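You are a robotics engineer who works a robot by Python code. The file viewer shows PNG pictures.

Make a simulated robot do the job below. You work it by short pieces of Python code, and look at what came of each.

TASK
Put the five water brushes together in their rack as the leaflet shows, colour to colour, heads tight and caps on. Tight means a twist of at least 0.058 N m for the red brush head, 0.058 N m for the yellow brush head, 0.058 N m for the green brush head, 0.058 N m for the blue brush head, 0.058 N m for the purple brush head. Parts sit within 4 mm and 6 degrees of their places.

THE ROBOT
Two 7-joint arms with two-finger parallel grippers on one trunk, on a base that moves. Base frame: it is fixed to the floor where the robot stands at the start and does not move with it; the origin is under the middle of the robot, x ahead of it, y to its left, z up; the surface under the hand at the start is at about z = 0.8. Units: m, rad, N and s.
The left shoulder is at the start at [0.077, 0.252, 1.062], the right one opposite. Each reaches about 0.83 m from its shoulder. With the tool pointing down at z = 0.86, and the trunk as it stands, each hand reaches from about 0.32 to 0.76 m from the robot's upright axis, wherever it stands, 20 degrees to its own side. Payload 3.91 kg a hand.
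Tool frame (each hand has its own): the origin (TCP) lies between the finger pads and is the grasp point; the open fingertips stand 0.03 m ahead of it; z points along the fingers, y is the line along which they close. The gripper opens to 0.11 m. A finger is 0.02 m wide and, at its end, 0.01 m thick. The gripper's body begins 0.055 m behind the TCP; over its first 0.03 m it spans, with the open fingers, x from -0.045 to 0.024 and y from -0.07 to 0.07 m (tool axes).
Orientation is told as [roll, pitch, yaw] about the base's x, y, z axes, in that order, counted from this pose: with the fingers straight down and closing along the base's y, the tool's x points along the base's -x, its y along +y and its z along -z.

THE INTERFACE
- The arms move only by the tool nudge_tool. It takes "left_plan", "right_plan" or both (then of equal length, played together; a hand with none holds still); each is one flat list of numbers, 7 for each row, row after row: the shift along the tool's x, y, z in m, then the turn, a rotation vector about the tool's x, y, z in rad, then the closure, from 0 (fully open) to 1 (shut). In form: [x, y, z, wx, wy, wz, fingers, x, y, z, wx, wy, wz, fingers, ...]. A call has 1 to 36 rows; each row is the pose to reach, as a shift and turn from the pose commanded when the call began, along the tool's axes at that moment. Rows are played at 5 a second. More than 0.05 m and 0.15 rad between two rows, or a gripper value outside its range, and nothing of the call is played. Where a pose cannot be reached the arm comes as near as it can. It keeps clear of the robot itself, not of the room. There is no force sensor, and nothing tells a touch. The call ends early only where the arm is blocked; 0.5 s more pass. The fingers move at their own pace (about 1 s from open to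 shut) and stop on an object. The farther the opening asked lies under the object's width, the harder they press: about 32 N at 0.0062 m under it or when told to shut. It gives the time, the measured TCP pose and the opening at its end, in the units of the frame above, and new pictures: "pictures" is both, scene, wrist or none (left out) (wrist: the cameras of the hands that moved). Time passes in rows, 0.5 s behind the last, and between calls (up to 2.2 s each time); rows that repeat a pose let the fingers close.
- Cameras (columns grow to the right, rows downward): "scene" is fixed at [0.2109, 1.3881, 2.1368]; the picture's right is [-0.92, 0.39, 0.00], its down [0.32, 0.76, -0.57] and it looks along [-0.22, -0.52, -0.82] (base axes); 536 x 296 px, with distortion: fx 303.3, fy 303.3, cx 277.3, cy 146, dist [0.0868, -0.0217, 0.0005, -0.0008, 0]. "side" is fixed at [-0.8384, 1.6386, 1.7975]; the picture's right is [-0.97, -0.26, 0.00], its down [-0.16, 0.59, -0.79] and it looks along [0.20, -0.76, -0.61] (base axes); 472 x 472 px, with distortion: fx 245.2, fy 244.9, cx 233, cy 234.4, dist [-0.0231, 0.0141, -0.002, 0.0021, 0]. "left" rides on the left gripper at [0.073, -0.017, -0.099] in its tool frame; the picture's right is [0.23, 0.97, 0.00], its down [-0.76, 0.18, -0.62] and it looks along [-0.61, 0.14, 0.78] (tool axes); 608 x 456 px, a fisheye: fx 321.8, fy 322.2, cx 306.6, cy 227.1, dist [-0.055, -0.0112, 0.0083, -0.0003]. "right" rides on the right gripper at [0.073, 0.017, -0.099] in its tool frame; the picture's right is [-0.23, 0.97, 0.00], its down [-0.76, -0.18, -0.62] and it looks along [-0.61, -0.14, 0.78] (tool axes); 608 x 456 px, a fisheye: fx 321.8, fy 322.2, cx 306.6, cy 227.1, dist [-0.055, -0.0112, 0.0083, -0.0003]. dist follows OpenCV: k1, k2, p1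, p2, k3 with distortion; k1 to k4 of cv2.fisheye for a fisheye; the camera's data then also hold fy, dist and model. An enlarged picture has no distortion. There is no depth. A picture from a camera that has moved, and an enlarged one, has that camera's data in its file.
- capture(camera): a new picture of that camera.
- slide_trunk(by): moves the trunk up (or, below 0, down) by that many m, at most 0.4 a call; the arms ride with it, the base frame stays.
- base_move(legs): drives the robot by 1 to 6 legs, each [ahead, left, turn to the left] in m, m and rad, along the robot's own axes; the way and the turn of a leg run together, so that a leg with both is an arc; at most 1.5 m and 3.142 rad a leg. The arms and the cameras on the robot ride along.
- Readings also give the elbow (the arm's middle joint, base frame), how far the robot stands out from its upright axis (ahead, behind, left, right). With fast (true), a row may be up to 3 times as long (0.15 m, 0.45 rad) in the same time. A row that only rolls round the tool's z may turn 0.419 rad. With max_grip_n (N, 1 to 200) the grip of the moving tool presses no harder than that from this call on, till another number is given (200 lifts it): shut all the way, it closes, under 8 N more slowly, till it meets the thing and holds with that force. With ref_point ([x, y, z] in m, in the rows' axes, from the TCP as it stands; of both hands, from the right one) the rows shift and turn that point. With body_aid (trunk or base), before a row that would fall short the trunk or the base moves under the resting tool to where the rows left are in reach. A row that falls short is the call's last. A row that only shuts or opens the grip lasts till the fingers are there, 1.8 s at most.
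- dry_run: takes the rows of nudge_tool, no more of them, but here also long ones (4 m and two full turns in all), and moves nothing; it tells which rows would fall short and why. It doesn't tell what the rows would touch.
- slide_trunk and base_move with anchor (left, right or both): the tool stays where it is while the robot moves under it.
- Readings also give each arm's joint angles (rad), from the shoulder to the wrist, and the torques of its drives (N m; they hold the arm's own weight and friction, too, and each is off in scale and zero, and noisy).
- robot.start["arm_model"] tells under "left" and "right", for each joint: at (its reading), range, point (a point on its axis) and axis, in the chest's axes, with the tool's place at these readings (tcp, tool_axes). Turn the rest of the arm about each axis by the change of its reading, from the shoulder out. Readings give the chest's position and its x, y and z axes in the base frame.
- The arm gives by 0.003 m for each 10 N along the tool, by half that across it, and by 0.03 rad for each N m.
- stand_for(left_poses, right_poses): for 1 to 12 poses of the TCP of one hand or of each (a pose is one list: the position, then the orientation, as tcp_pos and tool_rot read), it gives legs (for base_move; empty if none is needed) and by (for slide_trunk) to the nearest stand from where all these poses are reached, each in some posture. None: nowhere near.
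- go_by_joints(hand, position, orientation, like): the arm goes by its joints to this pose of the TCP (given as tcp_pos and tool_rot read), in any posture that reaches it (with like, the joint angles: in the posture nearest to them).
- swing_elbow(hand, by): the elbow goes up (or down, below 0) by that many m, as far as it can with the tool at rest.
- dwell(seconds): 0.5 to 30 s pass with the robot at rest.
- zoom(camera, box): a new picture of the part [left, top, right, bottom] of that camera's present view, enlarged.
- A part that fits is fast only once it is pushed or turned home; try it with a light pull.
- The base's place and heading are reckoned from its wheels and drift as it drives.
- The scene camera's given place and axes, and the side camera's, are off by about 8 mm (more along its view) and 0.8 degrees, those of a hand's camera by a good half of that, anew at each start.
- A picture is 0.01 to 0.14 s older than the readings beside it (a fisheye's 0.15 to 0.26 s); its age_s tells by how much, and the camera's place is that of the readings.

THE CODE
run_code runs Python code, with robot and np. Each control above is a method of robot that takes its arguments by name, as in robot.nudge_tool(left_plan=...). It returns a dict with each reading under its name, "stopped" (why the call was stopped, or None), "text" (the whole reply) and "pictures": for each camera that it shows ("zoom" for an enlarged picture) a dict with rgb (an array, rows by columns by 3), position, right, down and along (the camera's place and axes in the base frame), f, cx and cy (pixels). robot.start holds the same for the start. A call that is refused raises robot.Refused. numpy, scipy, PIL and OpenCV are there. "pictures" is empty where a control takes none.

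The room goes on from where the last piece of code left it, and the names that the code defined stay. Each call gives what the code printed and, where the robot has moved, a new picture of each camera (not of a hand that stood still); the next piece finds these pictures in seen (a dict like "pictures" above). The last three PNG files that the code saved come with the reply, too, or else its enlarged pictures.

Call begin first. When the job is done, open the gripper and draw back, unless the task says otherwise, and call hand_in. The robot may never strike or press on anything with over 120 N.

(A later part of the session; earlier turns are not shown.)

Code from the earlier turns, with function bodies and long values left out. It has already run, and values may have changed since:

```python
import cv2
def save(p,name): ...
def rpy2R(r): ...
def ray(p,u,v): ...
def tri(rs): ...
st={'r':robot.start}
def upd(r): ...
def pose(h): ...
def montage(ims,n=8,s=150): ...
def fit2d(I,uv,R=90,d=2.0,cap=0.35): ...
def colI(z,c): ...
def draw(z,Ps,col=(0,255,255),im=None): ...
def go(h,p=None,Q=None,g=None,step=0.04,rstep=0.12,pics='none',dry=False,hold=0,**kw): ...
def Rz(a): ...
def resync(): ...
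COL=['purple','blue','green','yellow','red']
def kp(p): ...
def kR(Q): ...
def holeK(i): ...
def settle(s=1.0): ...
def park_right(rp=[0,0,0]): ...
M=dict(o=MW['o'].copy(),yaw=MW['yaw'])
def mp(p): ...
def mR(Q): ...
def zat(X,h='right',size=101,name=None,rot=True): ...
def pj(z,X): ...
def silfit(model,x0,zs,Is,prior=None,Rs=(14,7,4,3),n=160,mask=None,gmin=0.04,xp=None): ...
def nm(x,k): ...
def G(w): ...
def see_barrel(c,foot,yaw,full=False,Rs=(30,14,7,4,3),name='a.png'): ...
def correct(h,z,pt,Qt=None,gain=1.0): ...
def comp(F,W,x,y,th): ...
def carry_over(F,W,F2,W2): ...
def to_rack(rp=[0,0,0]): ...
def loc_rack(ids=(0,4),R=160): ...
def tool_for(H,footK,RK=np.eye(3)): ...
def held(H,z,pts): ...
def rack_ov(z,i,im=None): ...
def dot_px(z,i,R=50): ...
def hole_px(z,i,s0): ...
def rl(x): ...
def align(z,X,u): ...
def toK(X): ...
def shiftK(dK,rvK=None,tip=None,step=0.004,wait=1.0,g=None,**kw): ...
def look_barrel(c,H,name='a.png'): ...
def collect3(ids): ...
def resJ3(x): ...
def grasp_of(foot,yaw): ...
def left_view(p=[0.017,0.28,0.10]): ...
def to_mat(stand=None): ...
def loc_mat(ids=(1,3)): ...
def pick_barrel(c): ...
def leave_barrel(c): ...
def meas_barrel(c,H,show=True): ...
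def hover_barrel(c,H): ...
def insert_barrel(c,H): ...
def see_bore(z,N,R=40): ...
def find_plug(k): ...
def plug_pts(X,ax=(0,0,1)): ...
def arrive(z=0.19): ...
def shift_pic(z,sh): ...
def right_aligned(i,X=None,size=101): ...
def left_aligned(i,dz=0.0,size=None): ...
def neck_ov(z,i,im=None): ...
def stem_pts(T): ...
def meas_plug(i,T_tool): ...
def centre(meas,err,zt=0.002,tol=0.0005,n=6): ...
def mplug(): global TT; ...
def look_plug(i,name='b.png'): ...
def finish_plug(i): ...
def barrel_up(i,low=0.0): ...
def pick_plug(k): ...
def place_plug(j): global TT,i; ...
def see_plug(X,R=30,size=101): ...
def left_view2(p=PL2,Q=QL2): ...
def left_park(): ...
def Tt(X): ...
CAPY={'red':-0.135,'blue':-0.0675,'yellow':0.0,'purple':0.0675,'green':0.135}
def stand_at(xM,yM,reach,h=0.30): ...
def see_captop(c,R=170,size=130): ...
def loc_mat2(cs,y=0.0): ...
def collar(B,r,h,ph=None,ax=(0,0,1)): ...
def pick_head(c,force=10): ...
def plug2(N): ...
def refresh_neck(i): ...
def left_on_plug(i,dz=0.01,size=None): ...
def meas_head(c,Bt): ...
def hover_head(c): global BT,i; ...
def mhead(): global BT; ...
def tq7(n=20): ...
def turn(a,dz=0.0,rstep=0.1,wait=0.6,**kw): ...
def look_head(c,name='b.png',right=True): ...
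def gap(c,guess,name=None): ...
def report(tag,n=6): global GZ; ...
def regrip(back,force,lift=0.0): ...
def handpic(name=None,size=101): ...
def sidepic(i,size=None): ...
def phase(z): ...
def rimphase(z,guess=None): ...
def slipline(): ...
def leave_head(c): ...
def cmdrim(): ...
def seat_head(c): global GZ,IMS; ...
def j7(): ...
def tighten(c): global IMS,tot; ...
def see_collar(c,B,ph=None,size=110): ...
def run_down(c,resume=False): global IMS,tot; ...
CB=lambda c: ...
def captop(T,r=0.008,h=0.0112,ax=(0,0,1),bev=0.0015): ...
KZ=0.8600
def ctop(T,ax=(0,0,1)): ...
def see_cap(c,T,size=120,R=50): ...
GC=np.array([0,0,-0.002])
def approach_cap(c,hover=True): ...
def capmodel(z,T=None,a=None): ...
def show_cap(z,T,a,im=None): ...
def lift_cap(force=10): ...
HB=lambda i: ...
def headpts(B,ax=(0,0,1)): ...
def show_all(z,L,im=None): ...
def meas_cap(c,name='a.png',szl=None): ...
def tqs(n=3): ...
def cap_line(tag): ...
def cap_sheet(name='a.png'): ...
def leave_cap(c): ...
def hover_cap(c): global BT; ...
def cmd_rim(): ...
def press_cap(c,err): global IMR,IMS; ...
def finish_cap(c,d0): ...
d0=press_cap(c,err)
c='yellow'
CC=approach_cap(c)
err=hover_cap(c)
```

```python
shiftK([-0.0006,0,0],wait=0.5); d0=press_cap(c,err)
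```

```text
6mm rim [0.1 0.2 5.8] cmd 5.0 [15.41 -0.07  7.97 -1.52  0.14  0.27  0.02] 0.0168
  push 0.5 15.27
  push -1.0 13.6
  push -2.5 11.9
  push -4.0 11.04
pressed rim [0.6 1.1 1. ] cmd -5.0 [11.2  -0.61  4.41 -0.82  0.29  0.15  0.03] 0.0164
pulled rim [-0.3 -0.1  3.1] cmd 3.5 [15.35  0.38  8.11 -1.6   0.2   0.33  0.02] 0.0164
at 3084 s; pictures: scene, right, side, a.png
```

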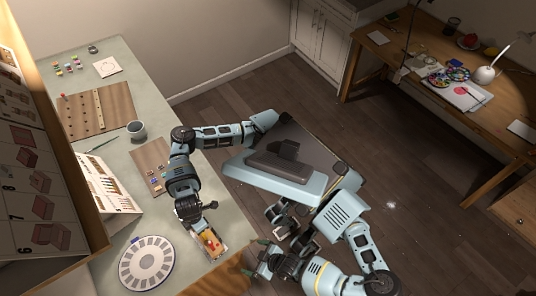

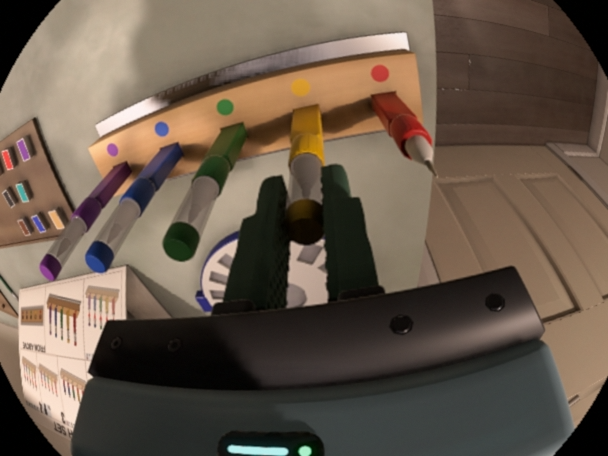

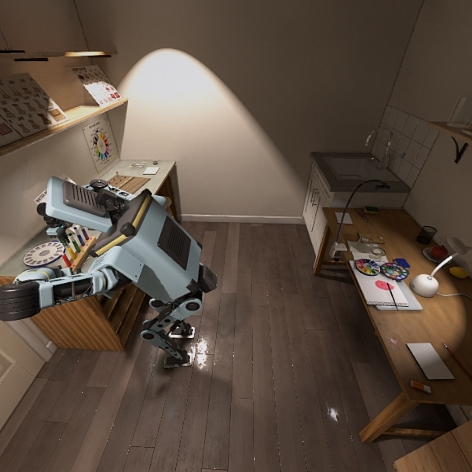

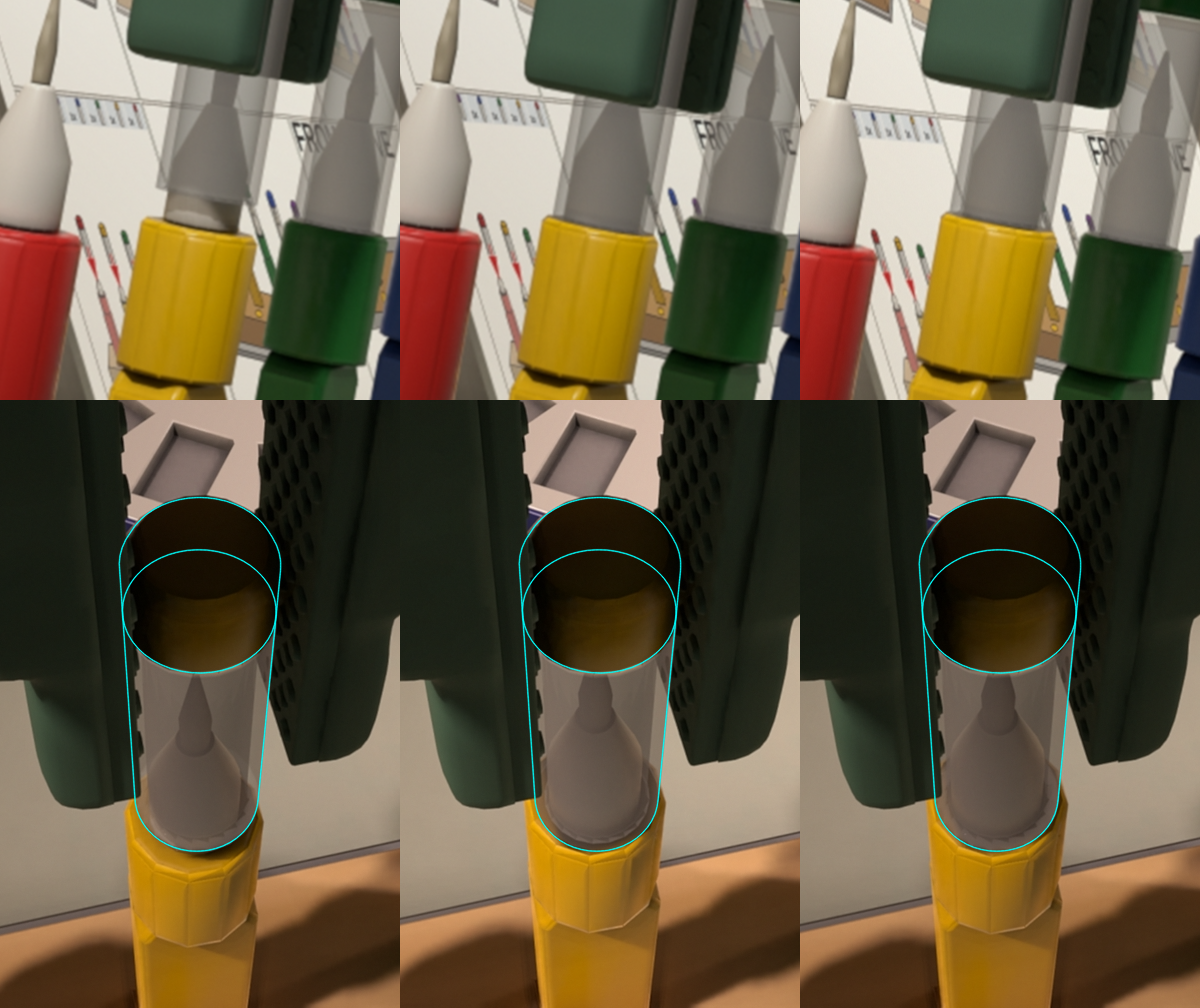

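```python
finish_cap(c,d0)
c='red'; i=4
to_mat(stand_at(0.1484,CAPY[c],0.60))
go('right',mp([0.0,-0.11,1.0]),mR(rpy2R([0,-0.35,0])),g=0.0); settle()
X=see_captop('red'); X0=mp([0.1484,CAPY[c],0.8558]); M['o'][:2]+=(X-X0)[:2]
T=mp([0.1484,CAPY[c],KZ])
for dz in (0.075,GC[2]): print(go('right',T+[0,0,dz],mR(rpy2R([0,0,0])),dry=True)[:300])
```

```text
down [11.88 -0.77  5.62 -0.9   0.3   0.2   0.02]
stand [ 0.057 -0.064  0.   ]
base [-0.0772 -0.0372  0.051 ] t 3108.8
cap red [-6.5 -7.   0. ] 0.93 -3.1
every row is in reach
every row is in reach
at 3112 s; pictures: scene, right, left, side, c.png
```

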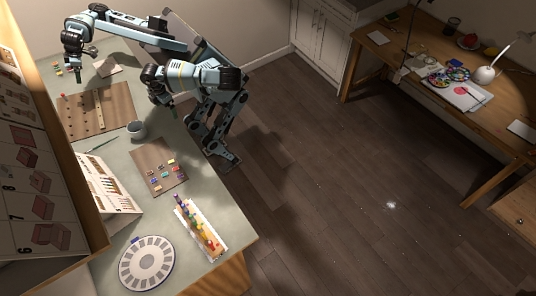

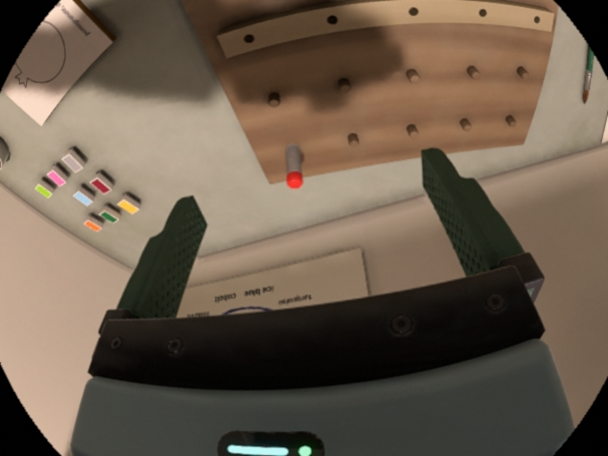

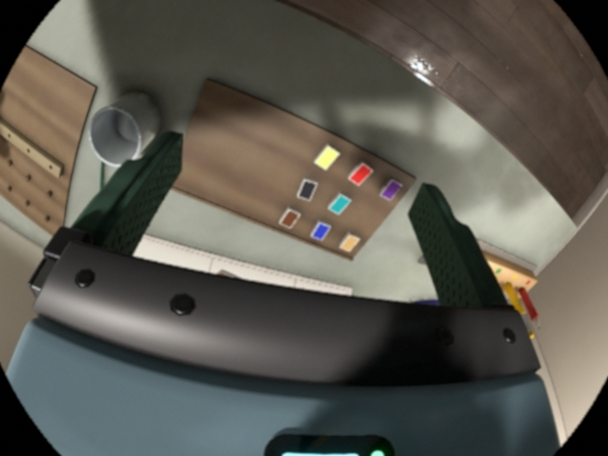

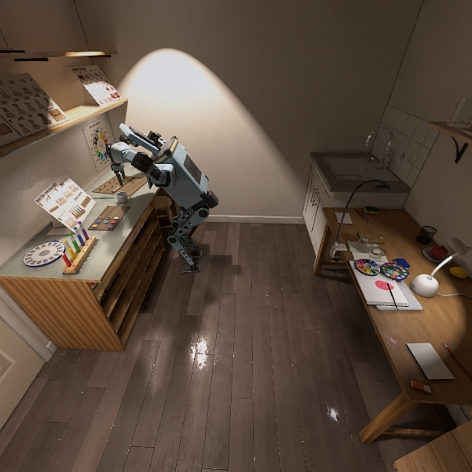

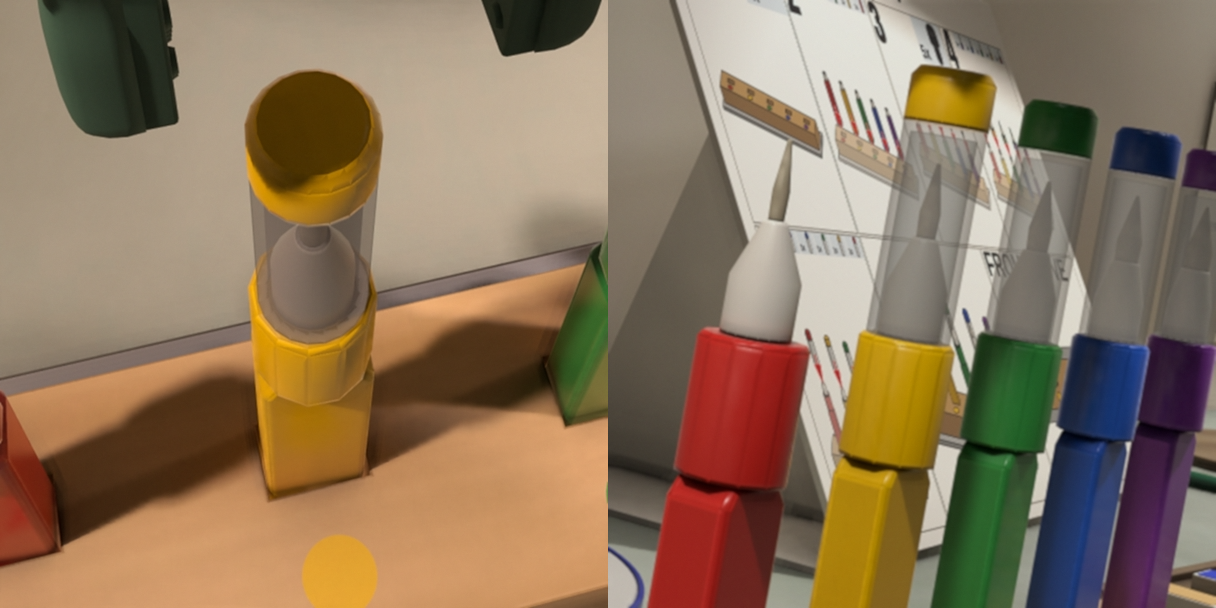

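```python
CC=approach_cap(c); print(CC); lift_cap()
```

```text
red cap seen [1.4 0.4 0. ] fit 0.57 0.93 -0.4
red cap seen [-0.4 -1.   0. ] fit 0.69 0.88 -1.3
  to go [-0.13 -2.69 -6.89] [ 0.08 -0.12 -0.09]
red cap seen [-0.8  0.4  0. ] fit 0.67 0.87 -1.0
  to go [ 0.14 -0.62 -0.07] [ 0.07 -0.16 -0.07]
{'T': array([-0.0003, -0.0006, -0.0019]), 'a': array([ 0.0024, -0.0018, -1.    ])}
w 0.0167 0.0167
at 3129 s; pictures: scene, right, side, a.png, b.png
```

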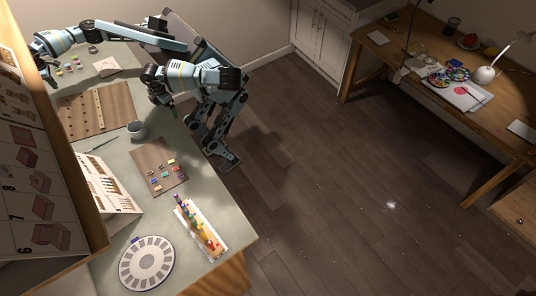

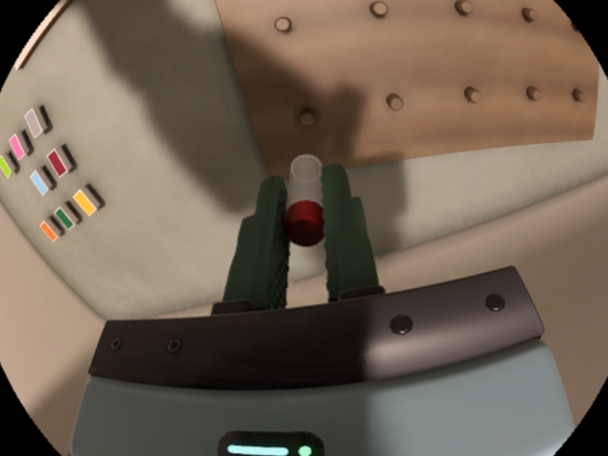

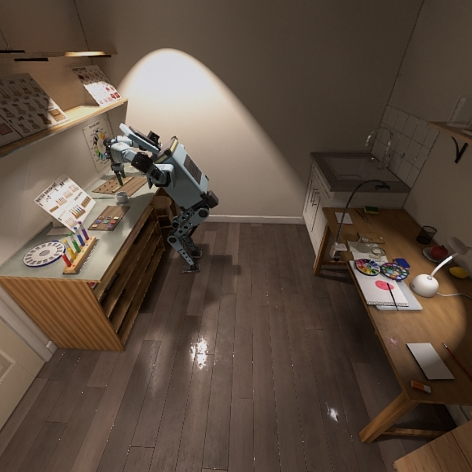

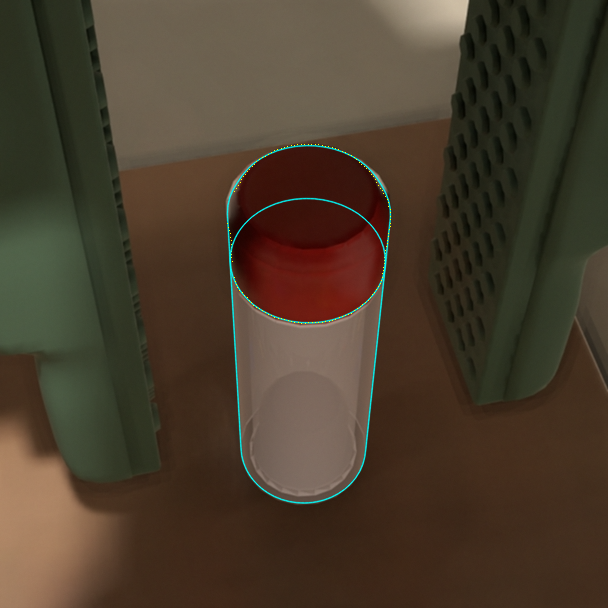

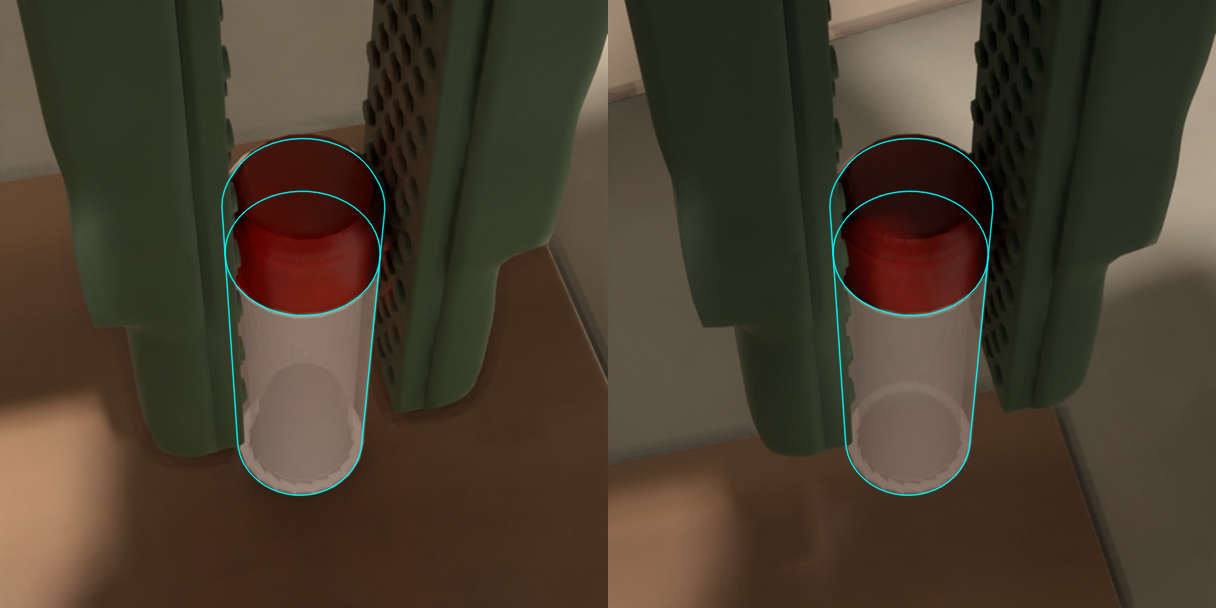

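```python
err=hover_cap(c)
```

```text
base [-0.1522  0.877   0.084 ] t 3140.6
dot 0 1.0 6.86 [12.3 -3.7  0. ]
dot 4 0.99 6.79 [15.3 -2.7  0. ]
rack [0.3945 0.7465 0.8389] 3.31 0.42
rim-collartop [ 0.3  -0.82 49.15] collar moved [-1.1 -0.7  0. ] fit 1.18 tilt [ 0.07 -0.02] left shift [-0.8 -0.8  2.3] j1 16.02 w 0.0164
rim-collartop [ 1.4   1.11 21.  ] collar moved [-0.4  0.5  0. ] fit 1.12 tilt [0.08 0.02] left shift [ 0.  -0.4  2.3] j1 16.73 w 0.0164
rim-collartop [-0.14 -0.43 21.6 ] collar moved [-0.4  0.2  0. ] fit 1.22 tilt [ 0.06 -0.04] left shift [-0.1 -0.4  2.3] j1 16.22 w 0.0164
at 3156 s; pictures: scene, right, left, side, a.png, b.png
```

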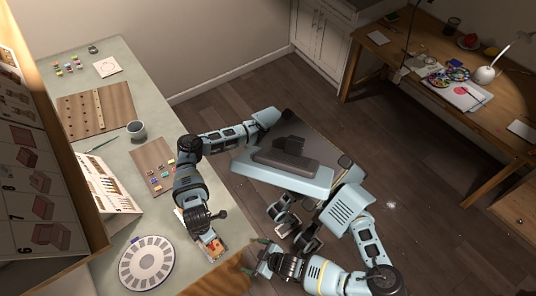

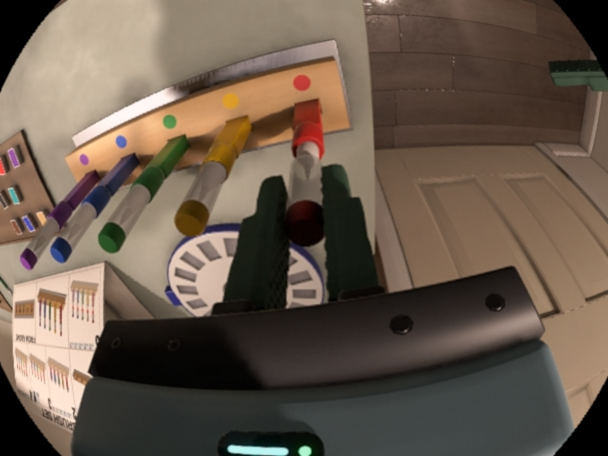

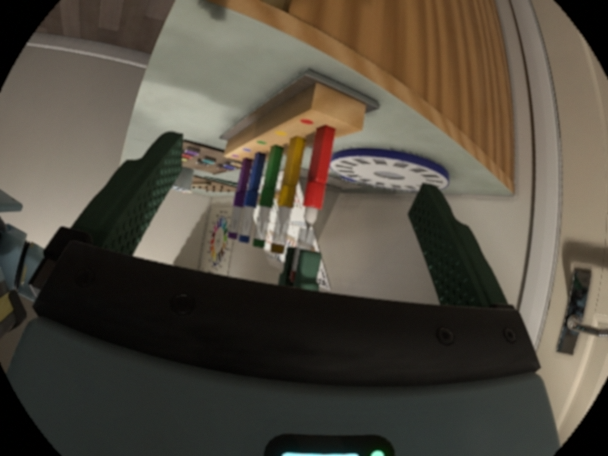

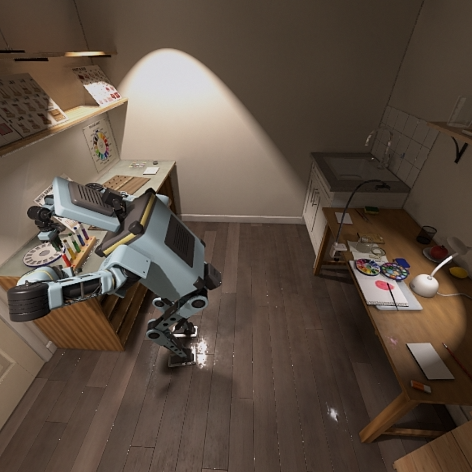

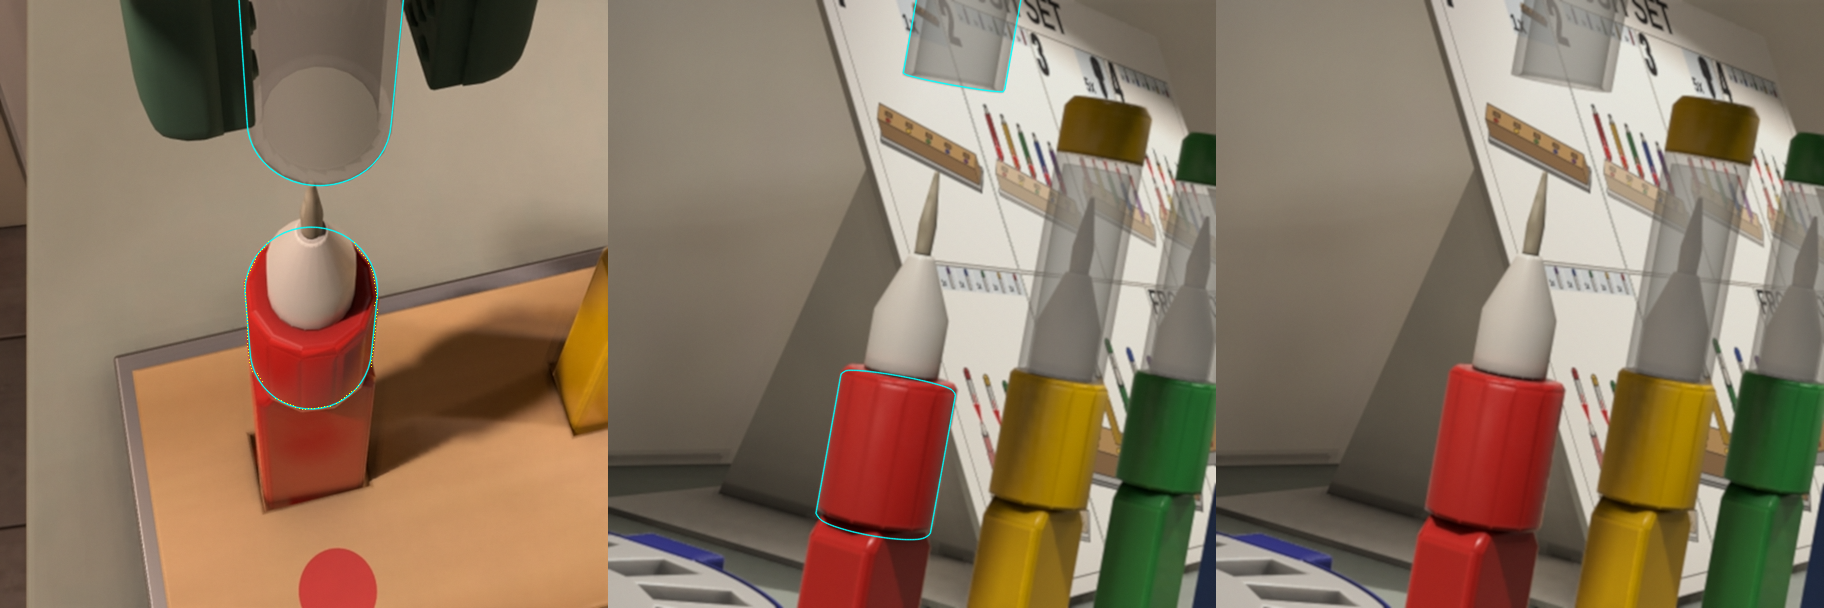

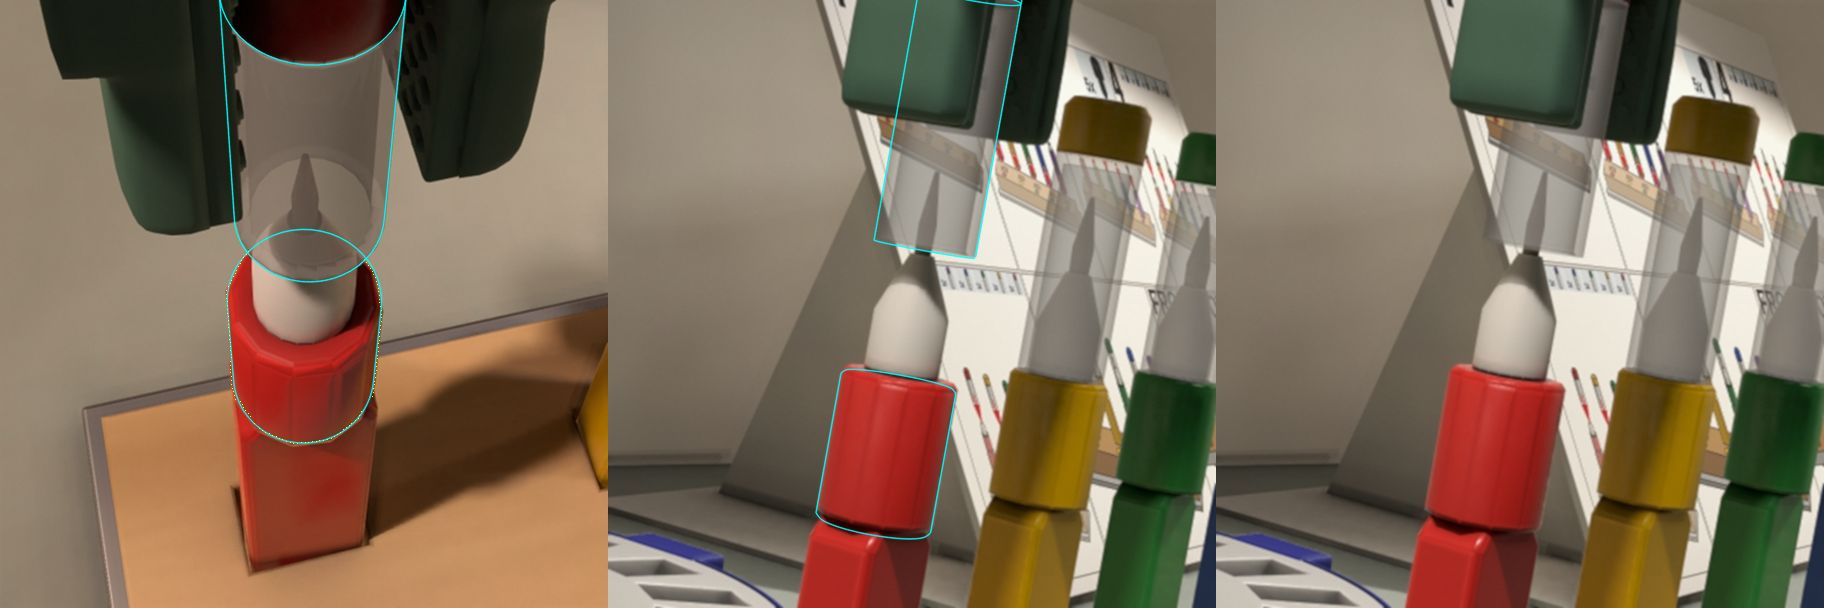

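```python
shiftK([0.0001,0.0003,0],wait=0.5); d0=press_cap(c,err)
```

```text
6mm rim [-1.6 -0.9  6.5] cmd 5.3 [16.24  0.31  7.73 -1.5   0.16  0.26  0.03] 0.0164
  push 0.5 16.84
  push -1.0 15.29
  push -2.5 14.25
  push -4.0 13.34
  push -5.5 12.09
pressed rim [-2.2  0.6 -0.1] cmd -6.2 [11.72 -0.51  4.55 -0.7   0.22  0.16  0.  ] 0.0162
pulled rim [-1.6  0.6  3.4] cmd 3.8 [16.18  0.4   7.73 -1.65  0.29  0.29  0.01] 0.0162
at 3185 s; pictures: scene, right, side, a.png
```

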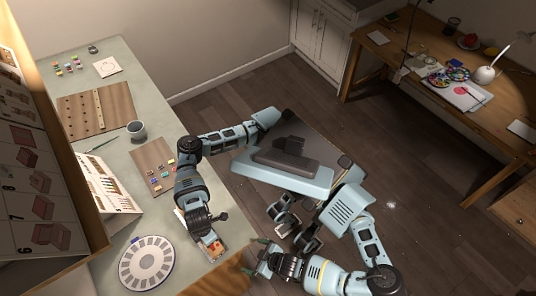

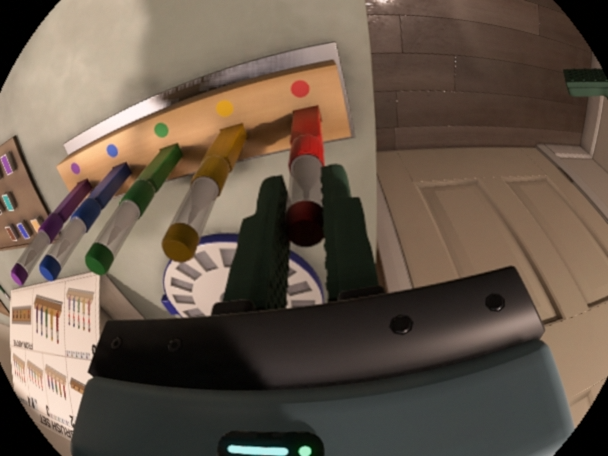

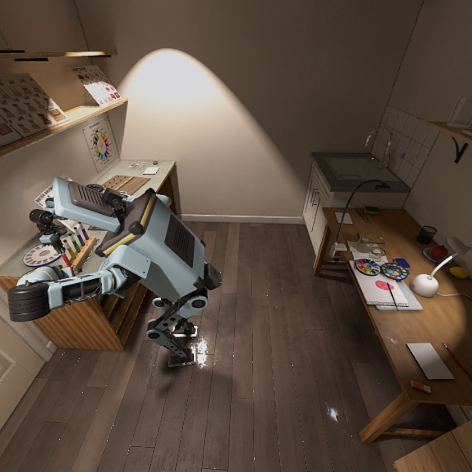

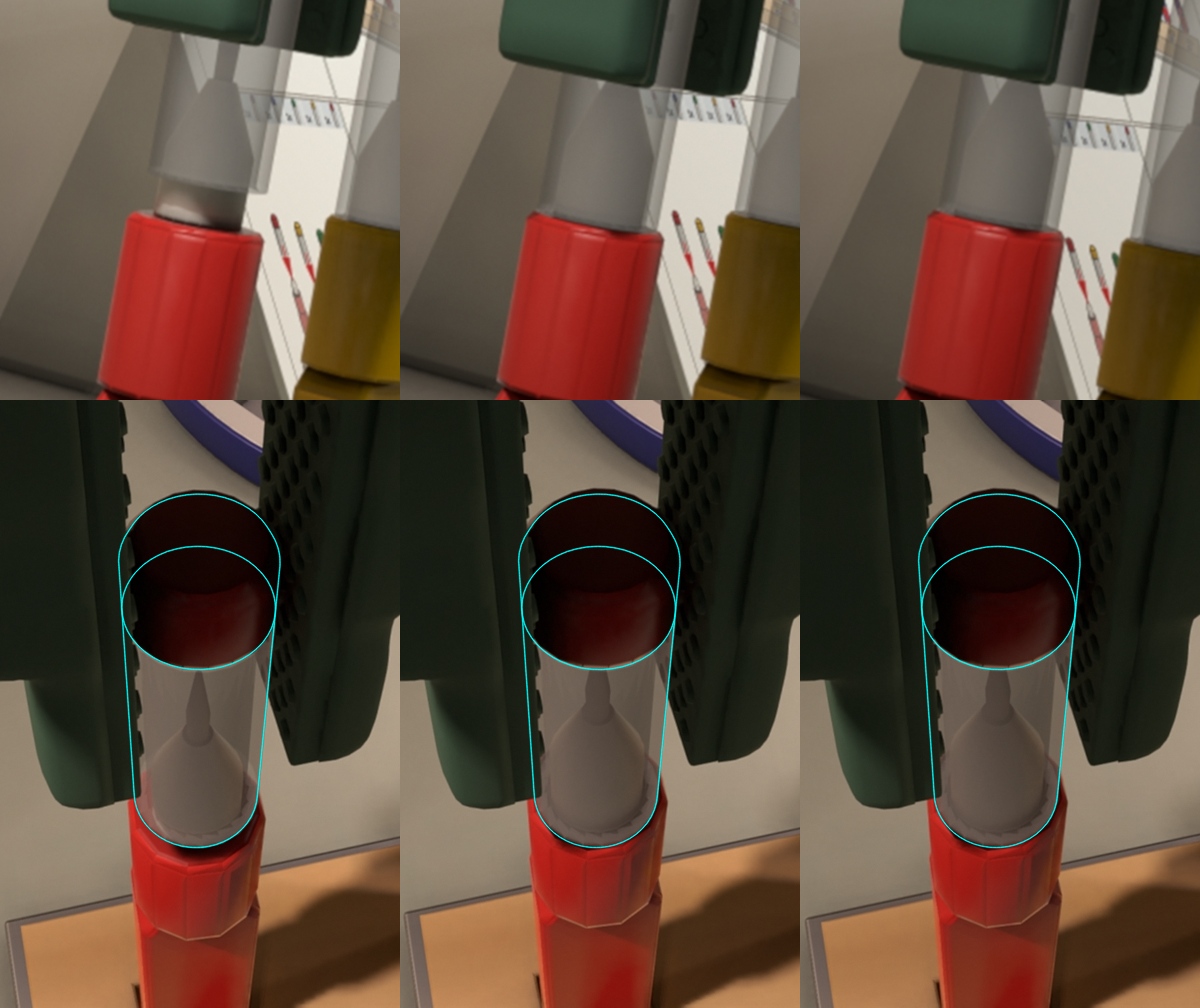

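```python
finish_cap(c,d0)
go('right',g=0.0); go('right',kp([0,0.10,0.23]),kR(rpy2R([0,0,0])))
Qv=kR(rpy2R([0,-0.6,0])); pv=kp([-0.13,0.0,0.19])
d=go('right',pv,Qv,dry=True); print(d[:200])
if d.startswith('every'):
    go('right',kp([-0.10,0.0,0.23]),kR(rpy2R([0,-0.3,0]))); go('right',pv,Qv); settle()
    z=zat(kp([0,0,0.06]),size=340,name='a.png')
```

```text
down [13.66 -0.13  6.03 -0.95  0.22  0.3   0.  ]
every row is in reach
at 3201 s; pictures: scene, right, side, c.png, a.png
```

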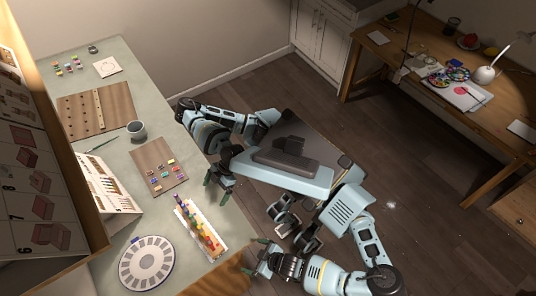

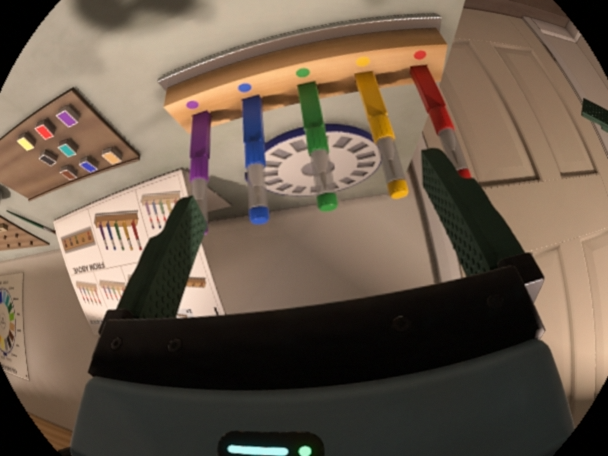

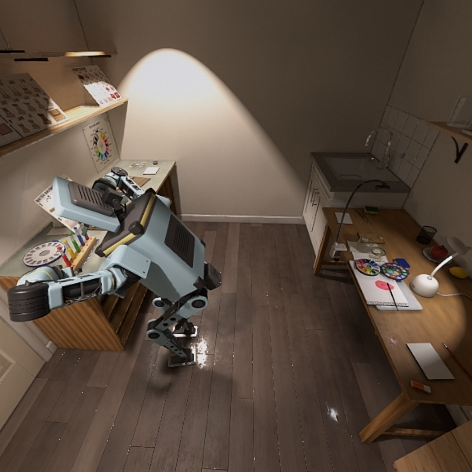

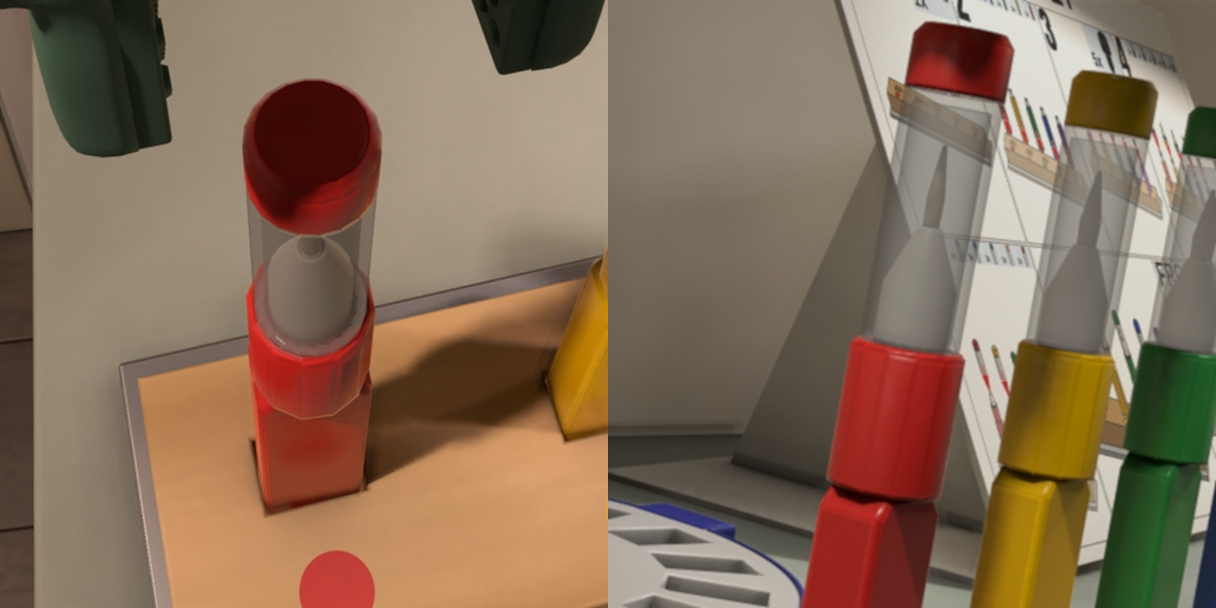

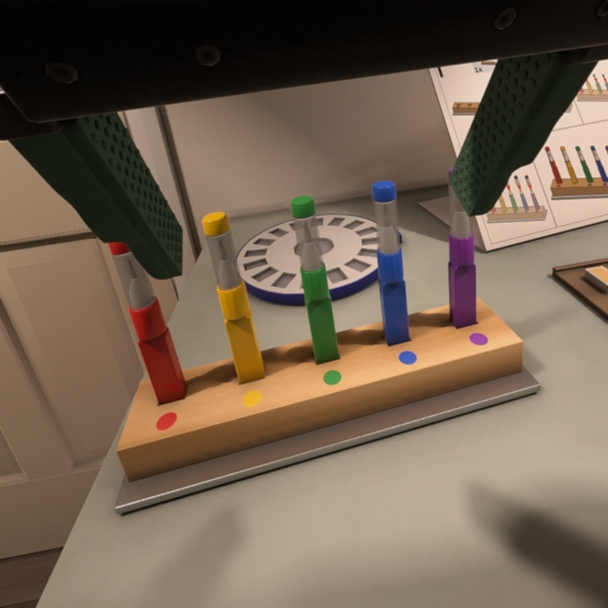

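```python
go('right',kp([-0.16,0.0,0.235]),kR(rpy2R([0,-0.6,0]))); settle()
ims=[]
for i,c in enumerate(COL):
    T0=kp([0.0003,holeK(i)[1],0.1345]); rs=[]
    for h,sz in (('right',90),('left',70)):
        z=zat(T0-[0,0,0.012],h,size=sz); s,scl,sc,P=fit2d(colI(z,c),pj(z,ctop(T0)),R=40)
        rs.append(ray(z,*(pj(z,T0)[0]+s))); ims.append(draw(z,[P])[::-1,::-1].copy())
    X,e=tri(rs); d=toK(X)-[holeK(i)[0],holeK(i)[1],0]
    print(c,'cap top vs hole (mm)',(d*1000).round(1),'lean deg',round(np.degrees(np.hypot(*d[:2])/0.15),2),'ray miss',e)
save(montage(ims[0::2]+ims[1::2],5,300),'a.png')
zl=zat(kp([0.0,0.03,0.07]),'left',size=190); zr=zat(kp([0,0,0.06]),size=280)
save(np.hstack([zr['rgb'][::-1,::-1],zl['rgb'][::-1,::-1]]),'b.png')
```

```text
purple cap top vs hole (mm) [  0.6  -1.2 133.9] lean deg 0.52 ray miss [0.0006, 0.0006]
blue cap top vs hole (mm) [  0.6  -0.6 134. ] lean deg 0.32 ray miss [0.0006, 0.0006]
green cap top vs hole (mm) [  0.9  -0.1 134. ] lean deg 0.34 ray miss [0.0006, 0.0006]
yellow cap top vs hole (mm) [  0.1   0.7 134.1] lean deg 0.27 ray miss [0.0007, 0.0007]
red cap top vs hole (mm) [  0.1   1.1 134. ] lean deg 0.41 ray miss [0.0005, 0.0005]
at 3203 s; pictures: scene, right, side, a.png, b.png
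```

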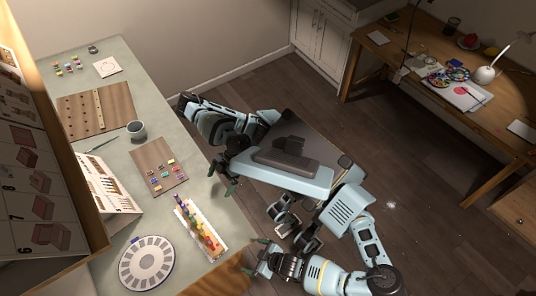

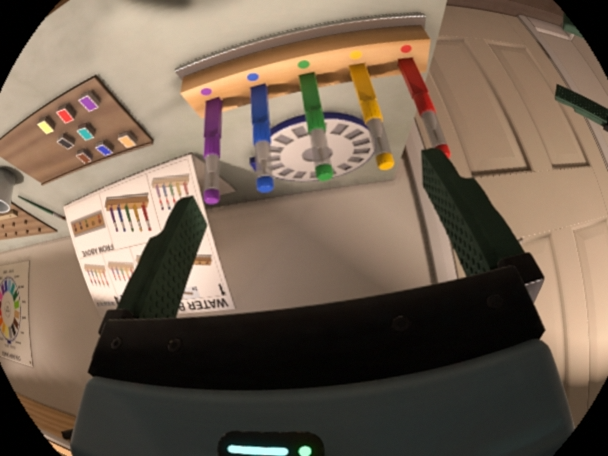

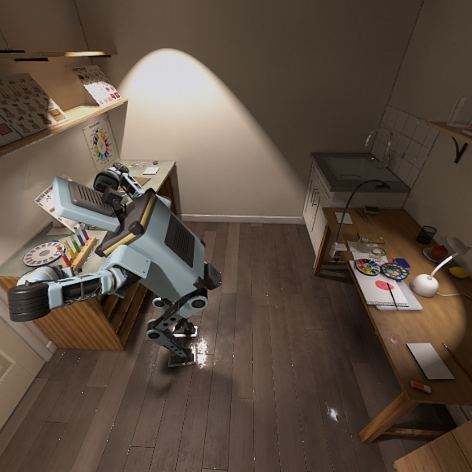

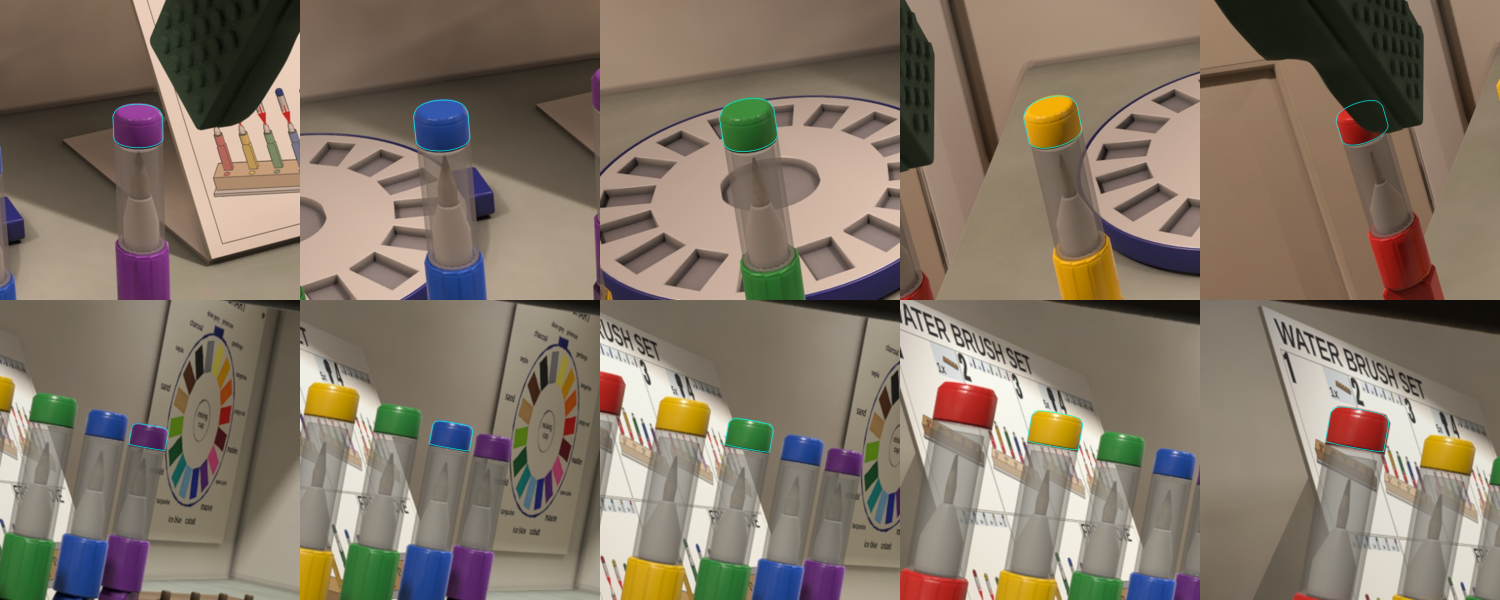

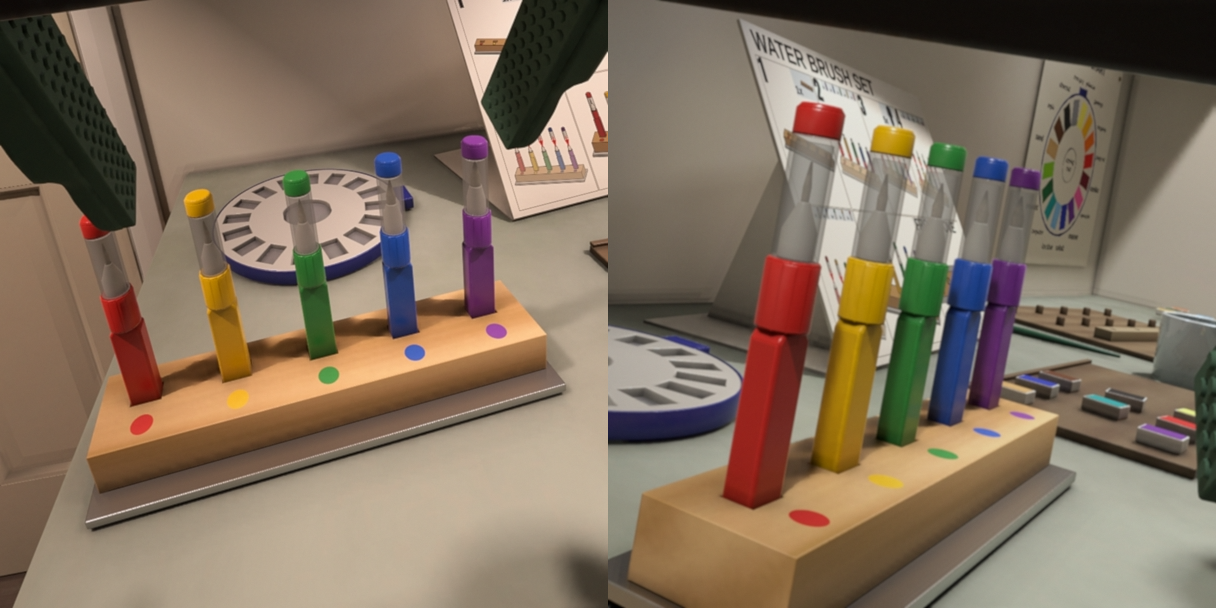

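```python
park_right(); left_park()
r=upd(robot.base_move(legs=[[-0.15,0.,0.]])); resync(); settle(2)
print(st['r']['left_grip_width'],st['r']['right_grip_width'],toK(pose('left')[0]).round(3),toK(pose('right')[0]).round(3))
now=robot.capture(camera='scene')['pictures']['scene']['rgb']; P0=robot.start['pictures']; print(list(P0))
up=lambda im: cv2.resize(im[20:296,20:280],None,fx=3,fy=3,interpolation=cv2.INTER_CUBIC)
save(np.hstack([up(P0['scene']['rgb']),up(now)]),'a.png')
```

```text
0.1102 0.1092 [-0.368  0.467  0.26 ] [-0.283 -0.031  0.218]
['scene', 'right', 'left', 'side']
at 3212 s; pictures: scene, right, left, side, a.png
```

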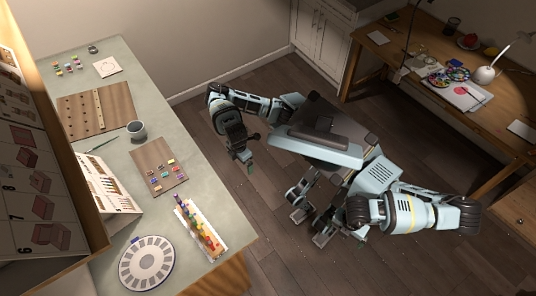

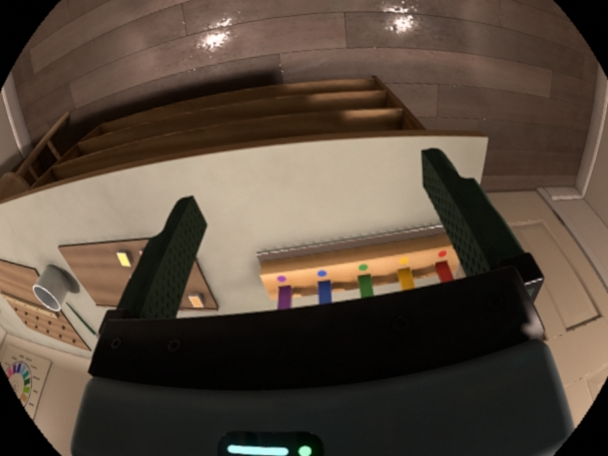

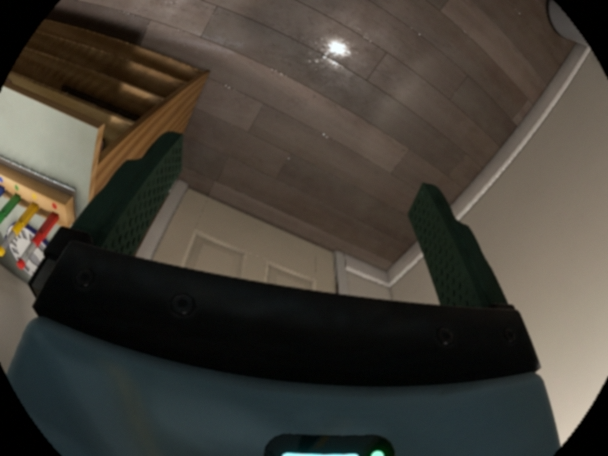

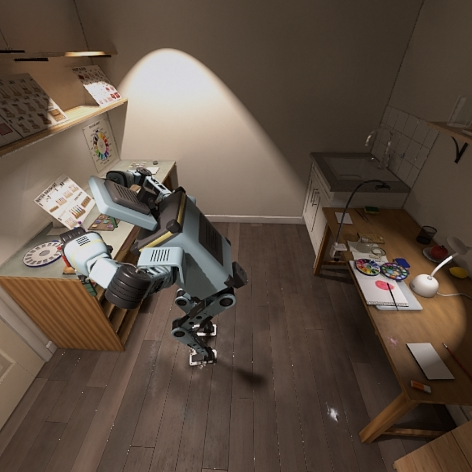

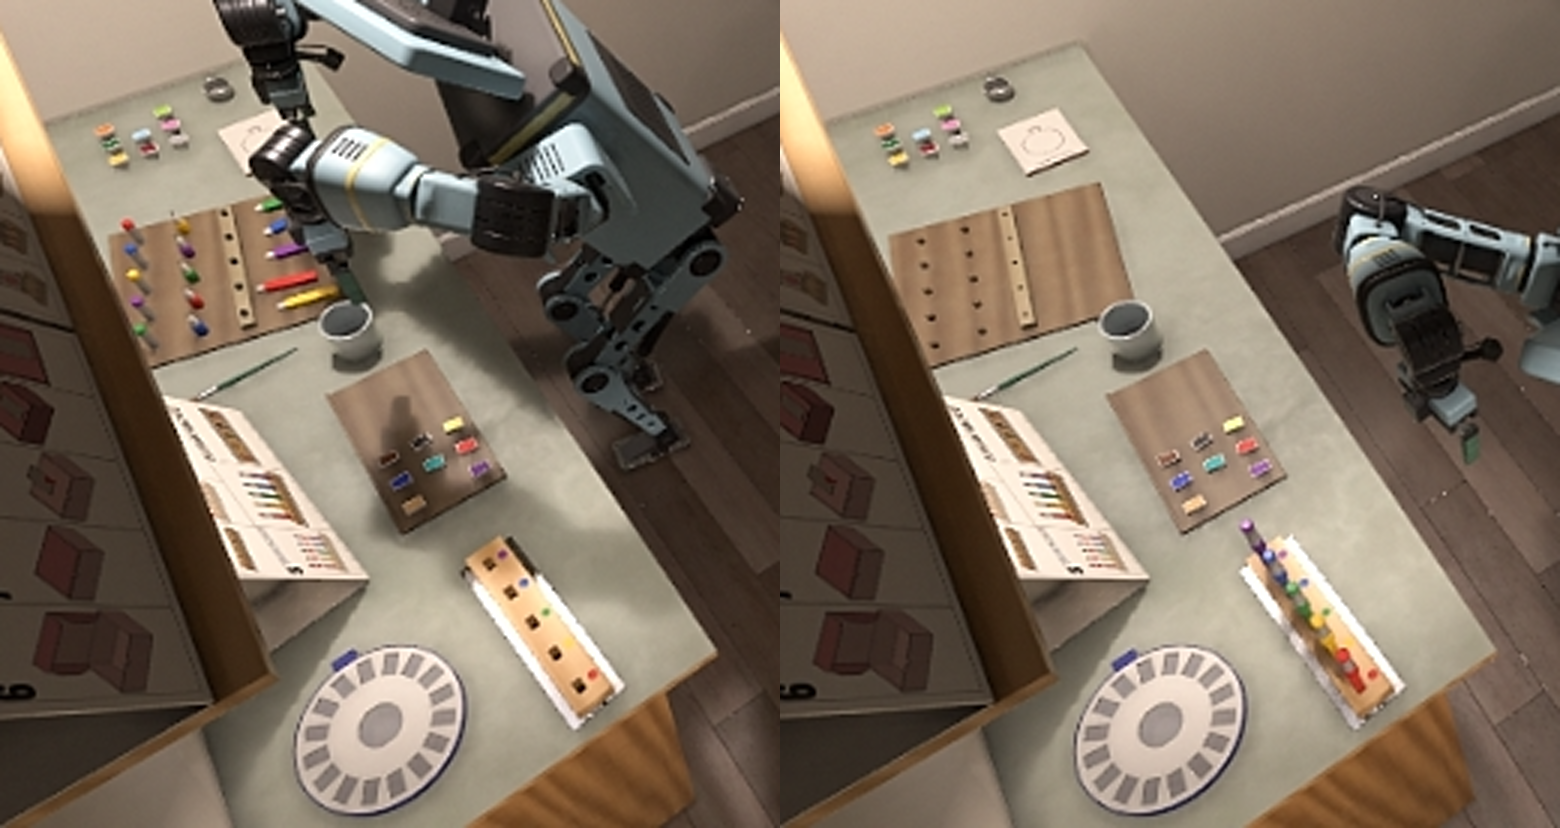

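Request:
hand_in()

```text
Handed in.
```

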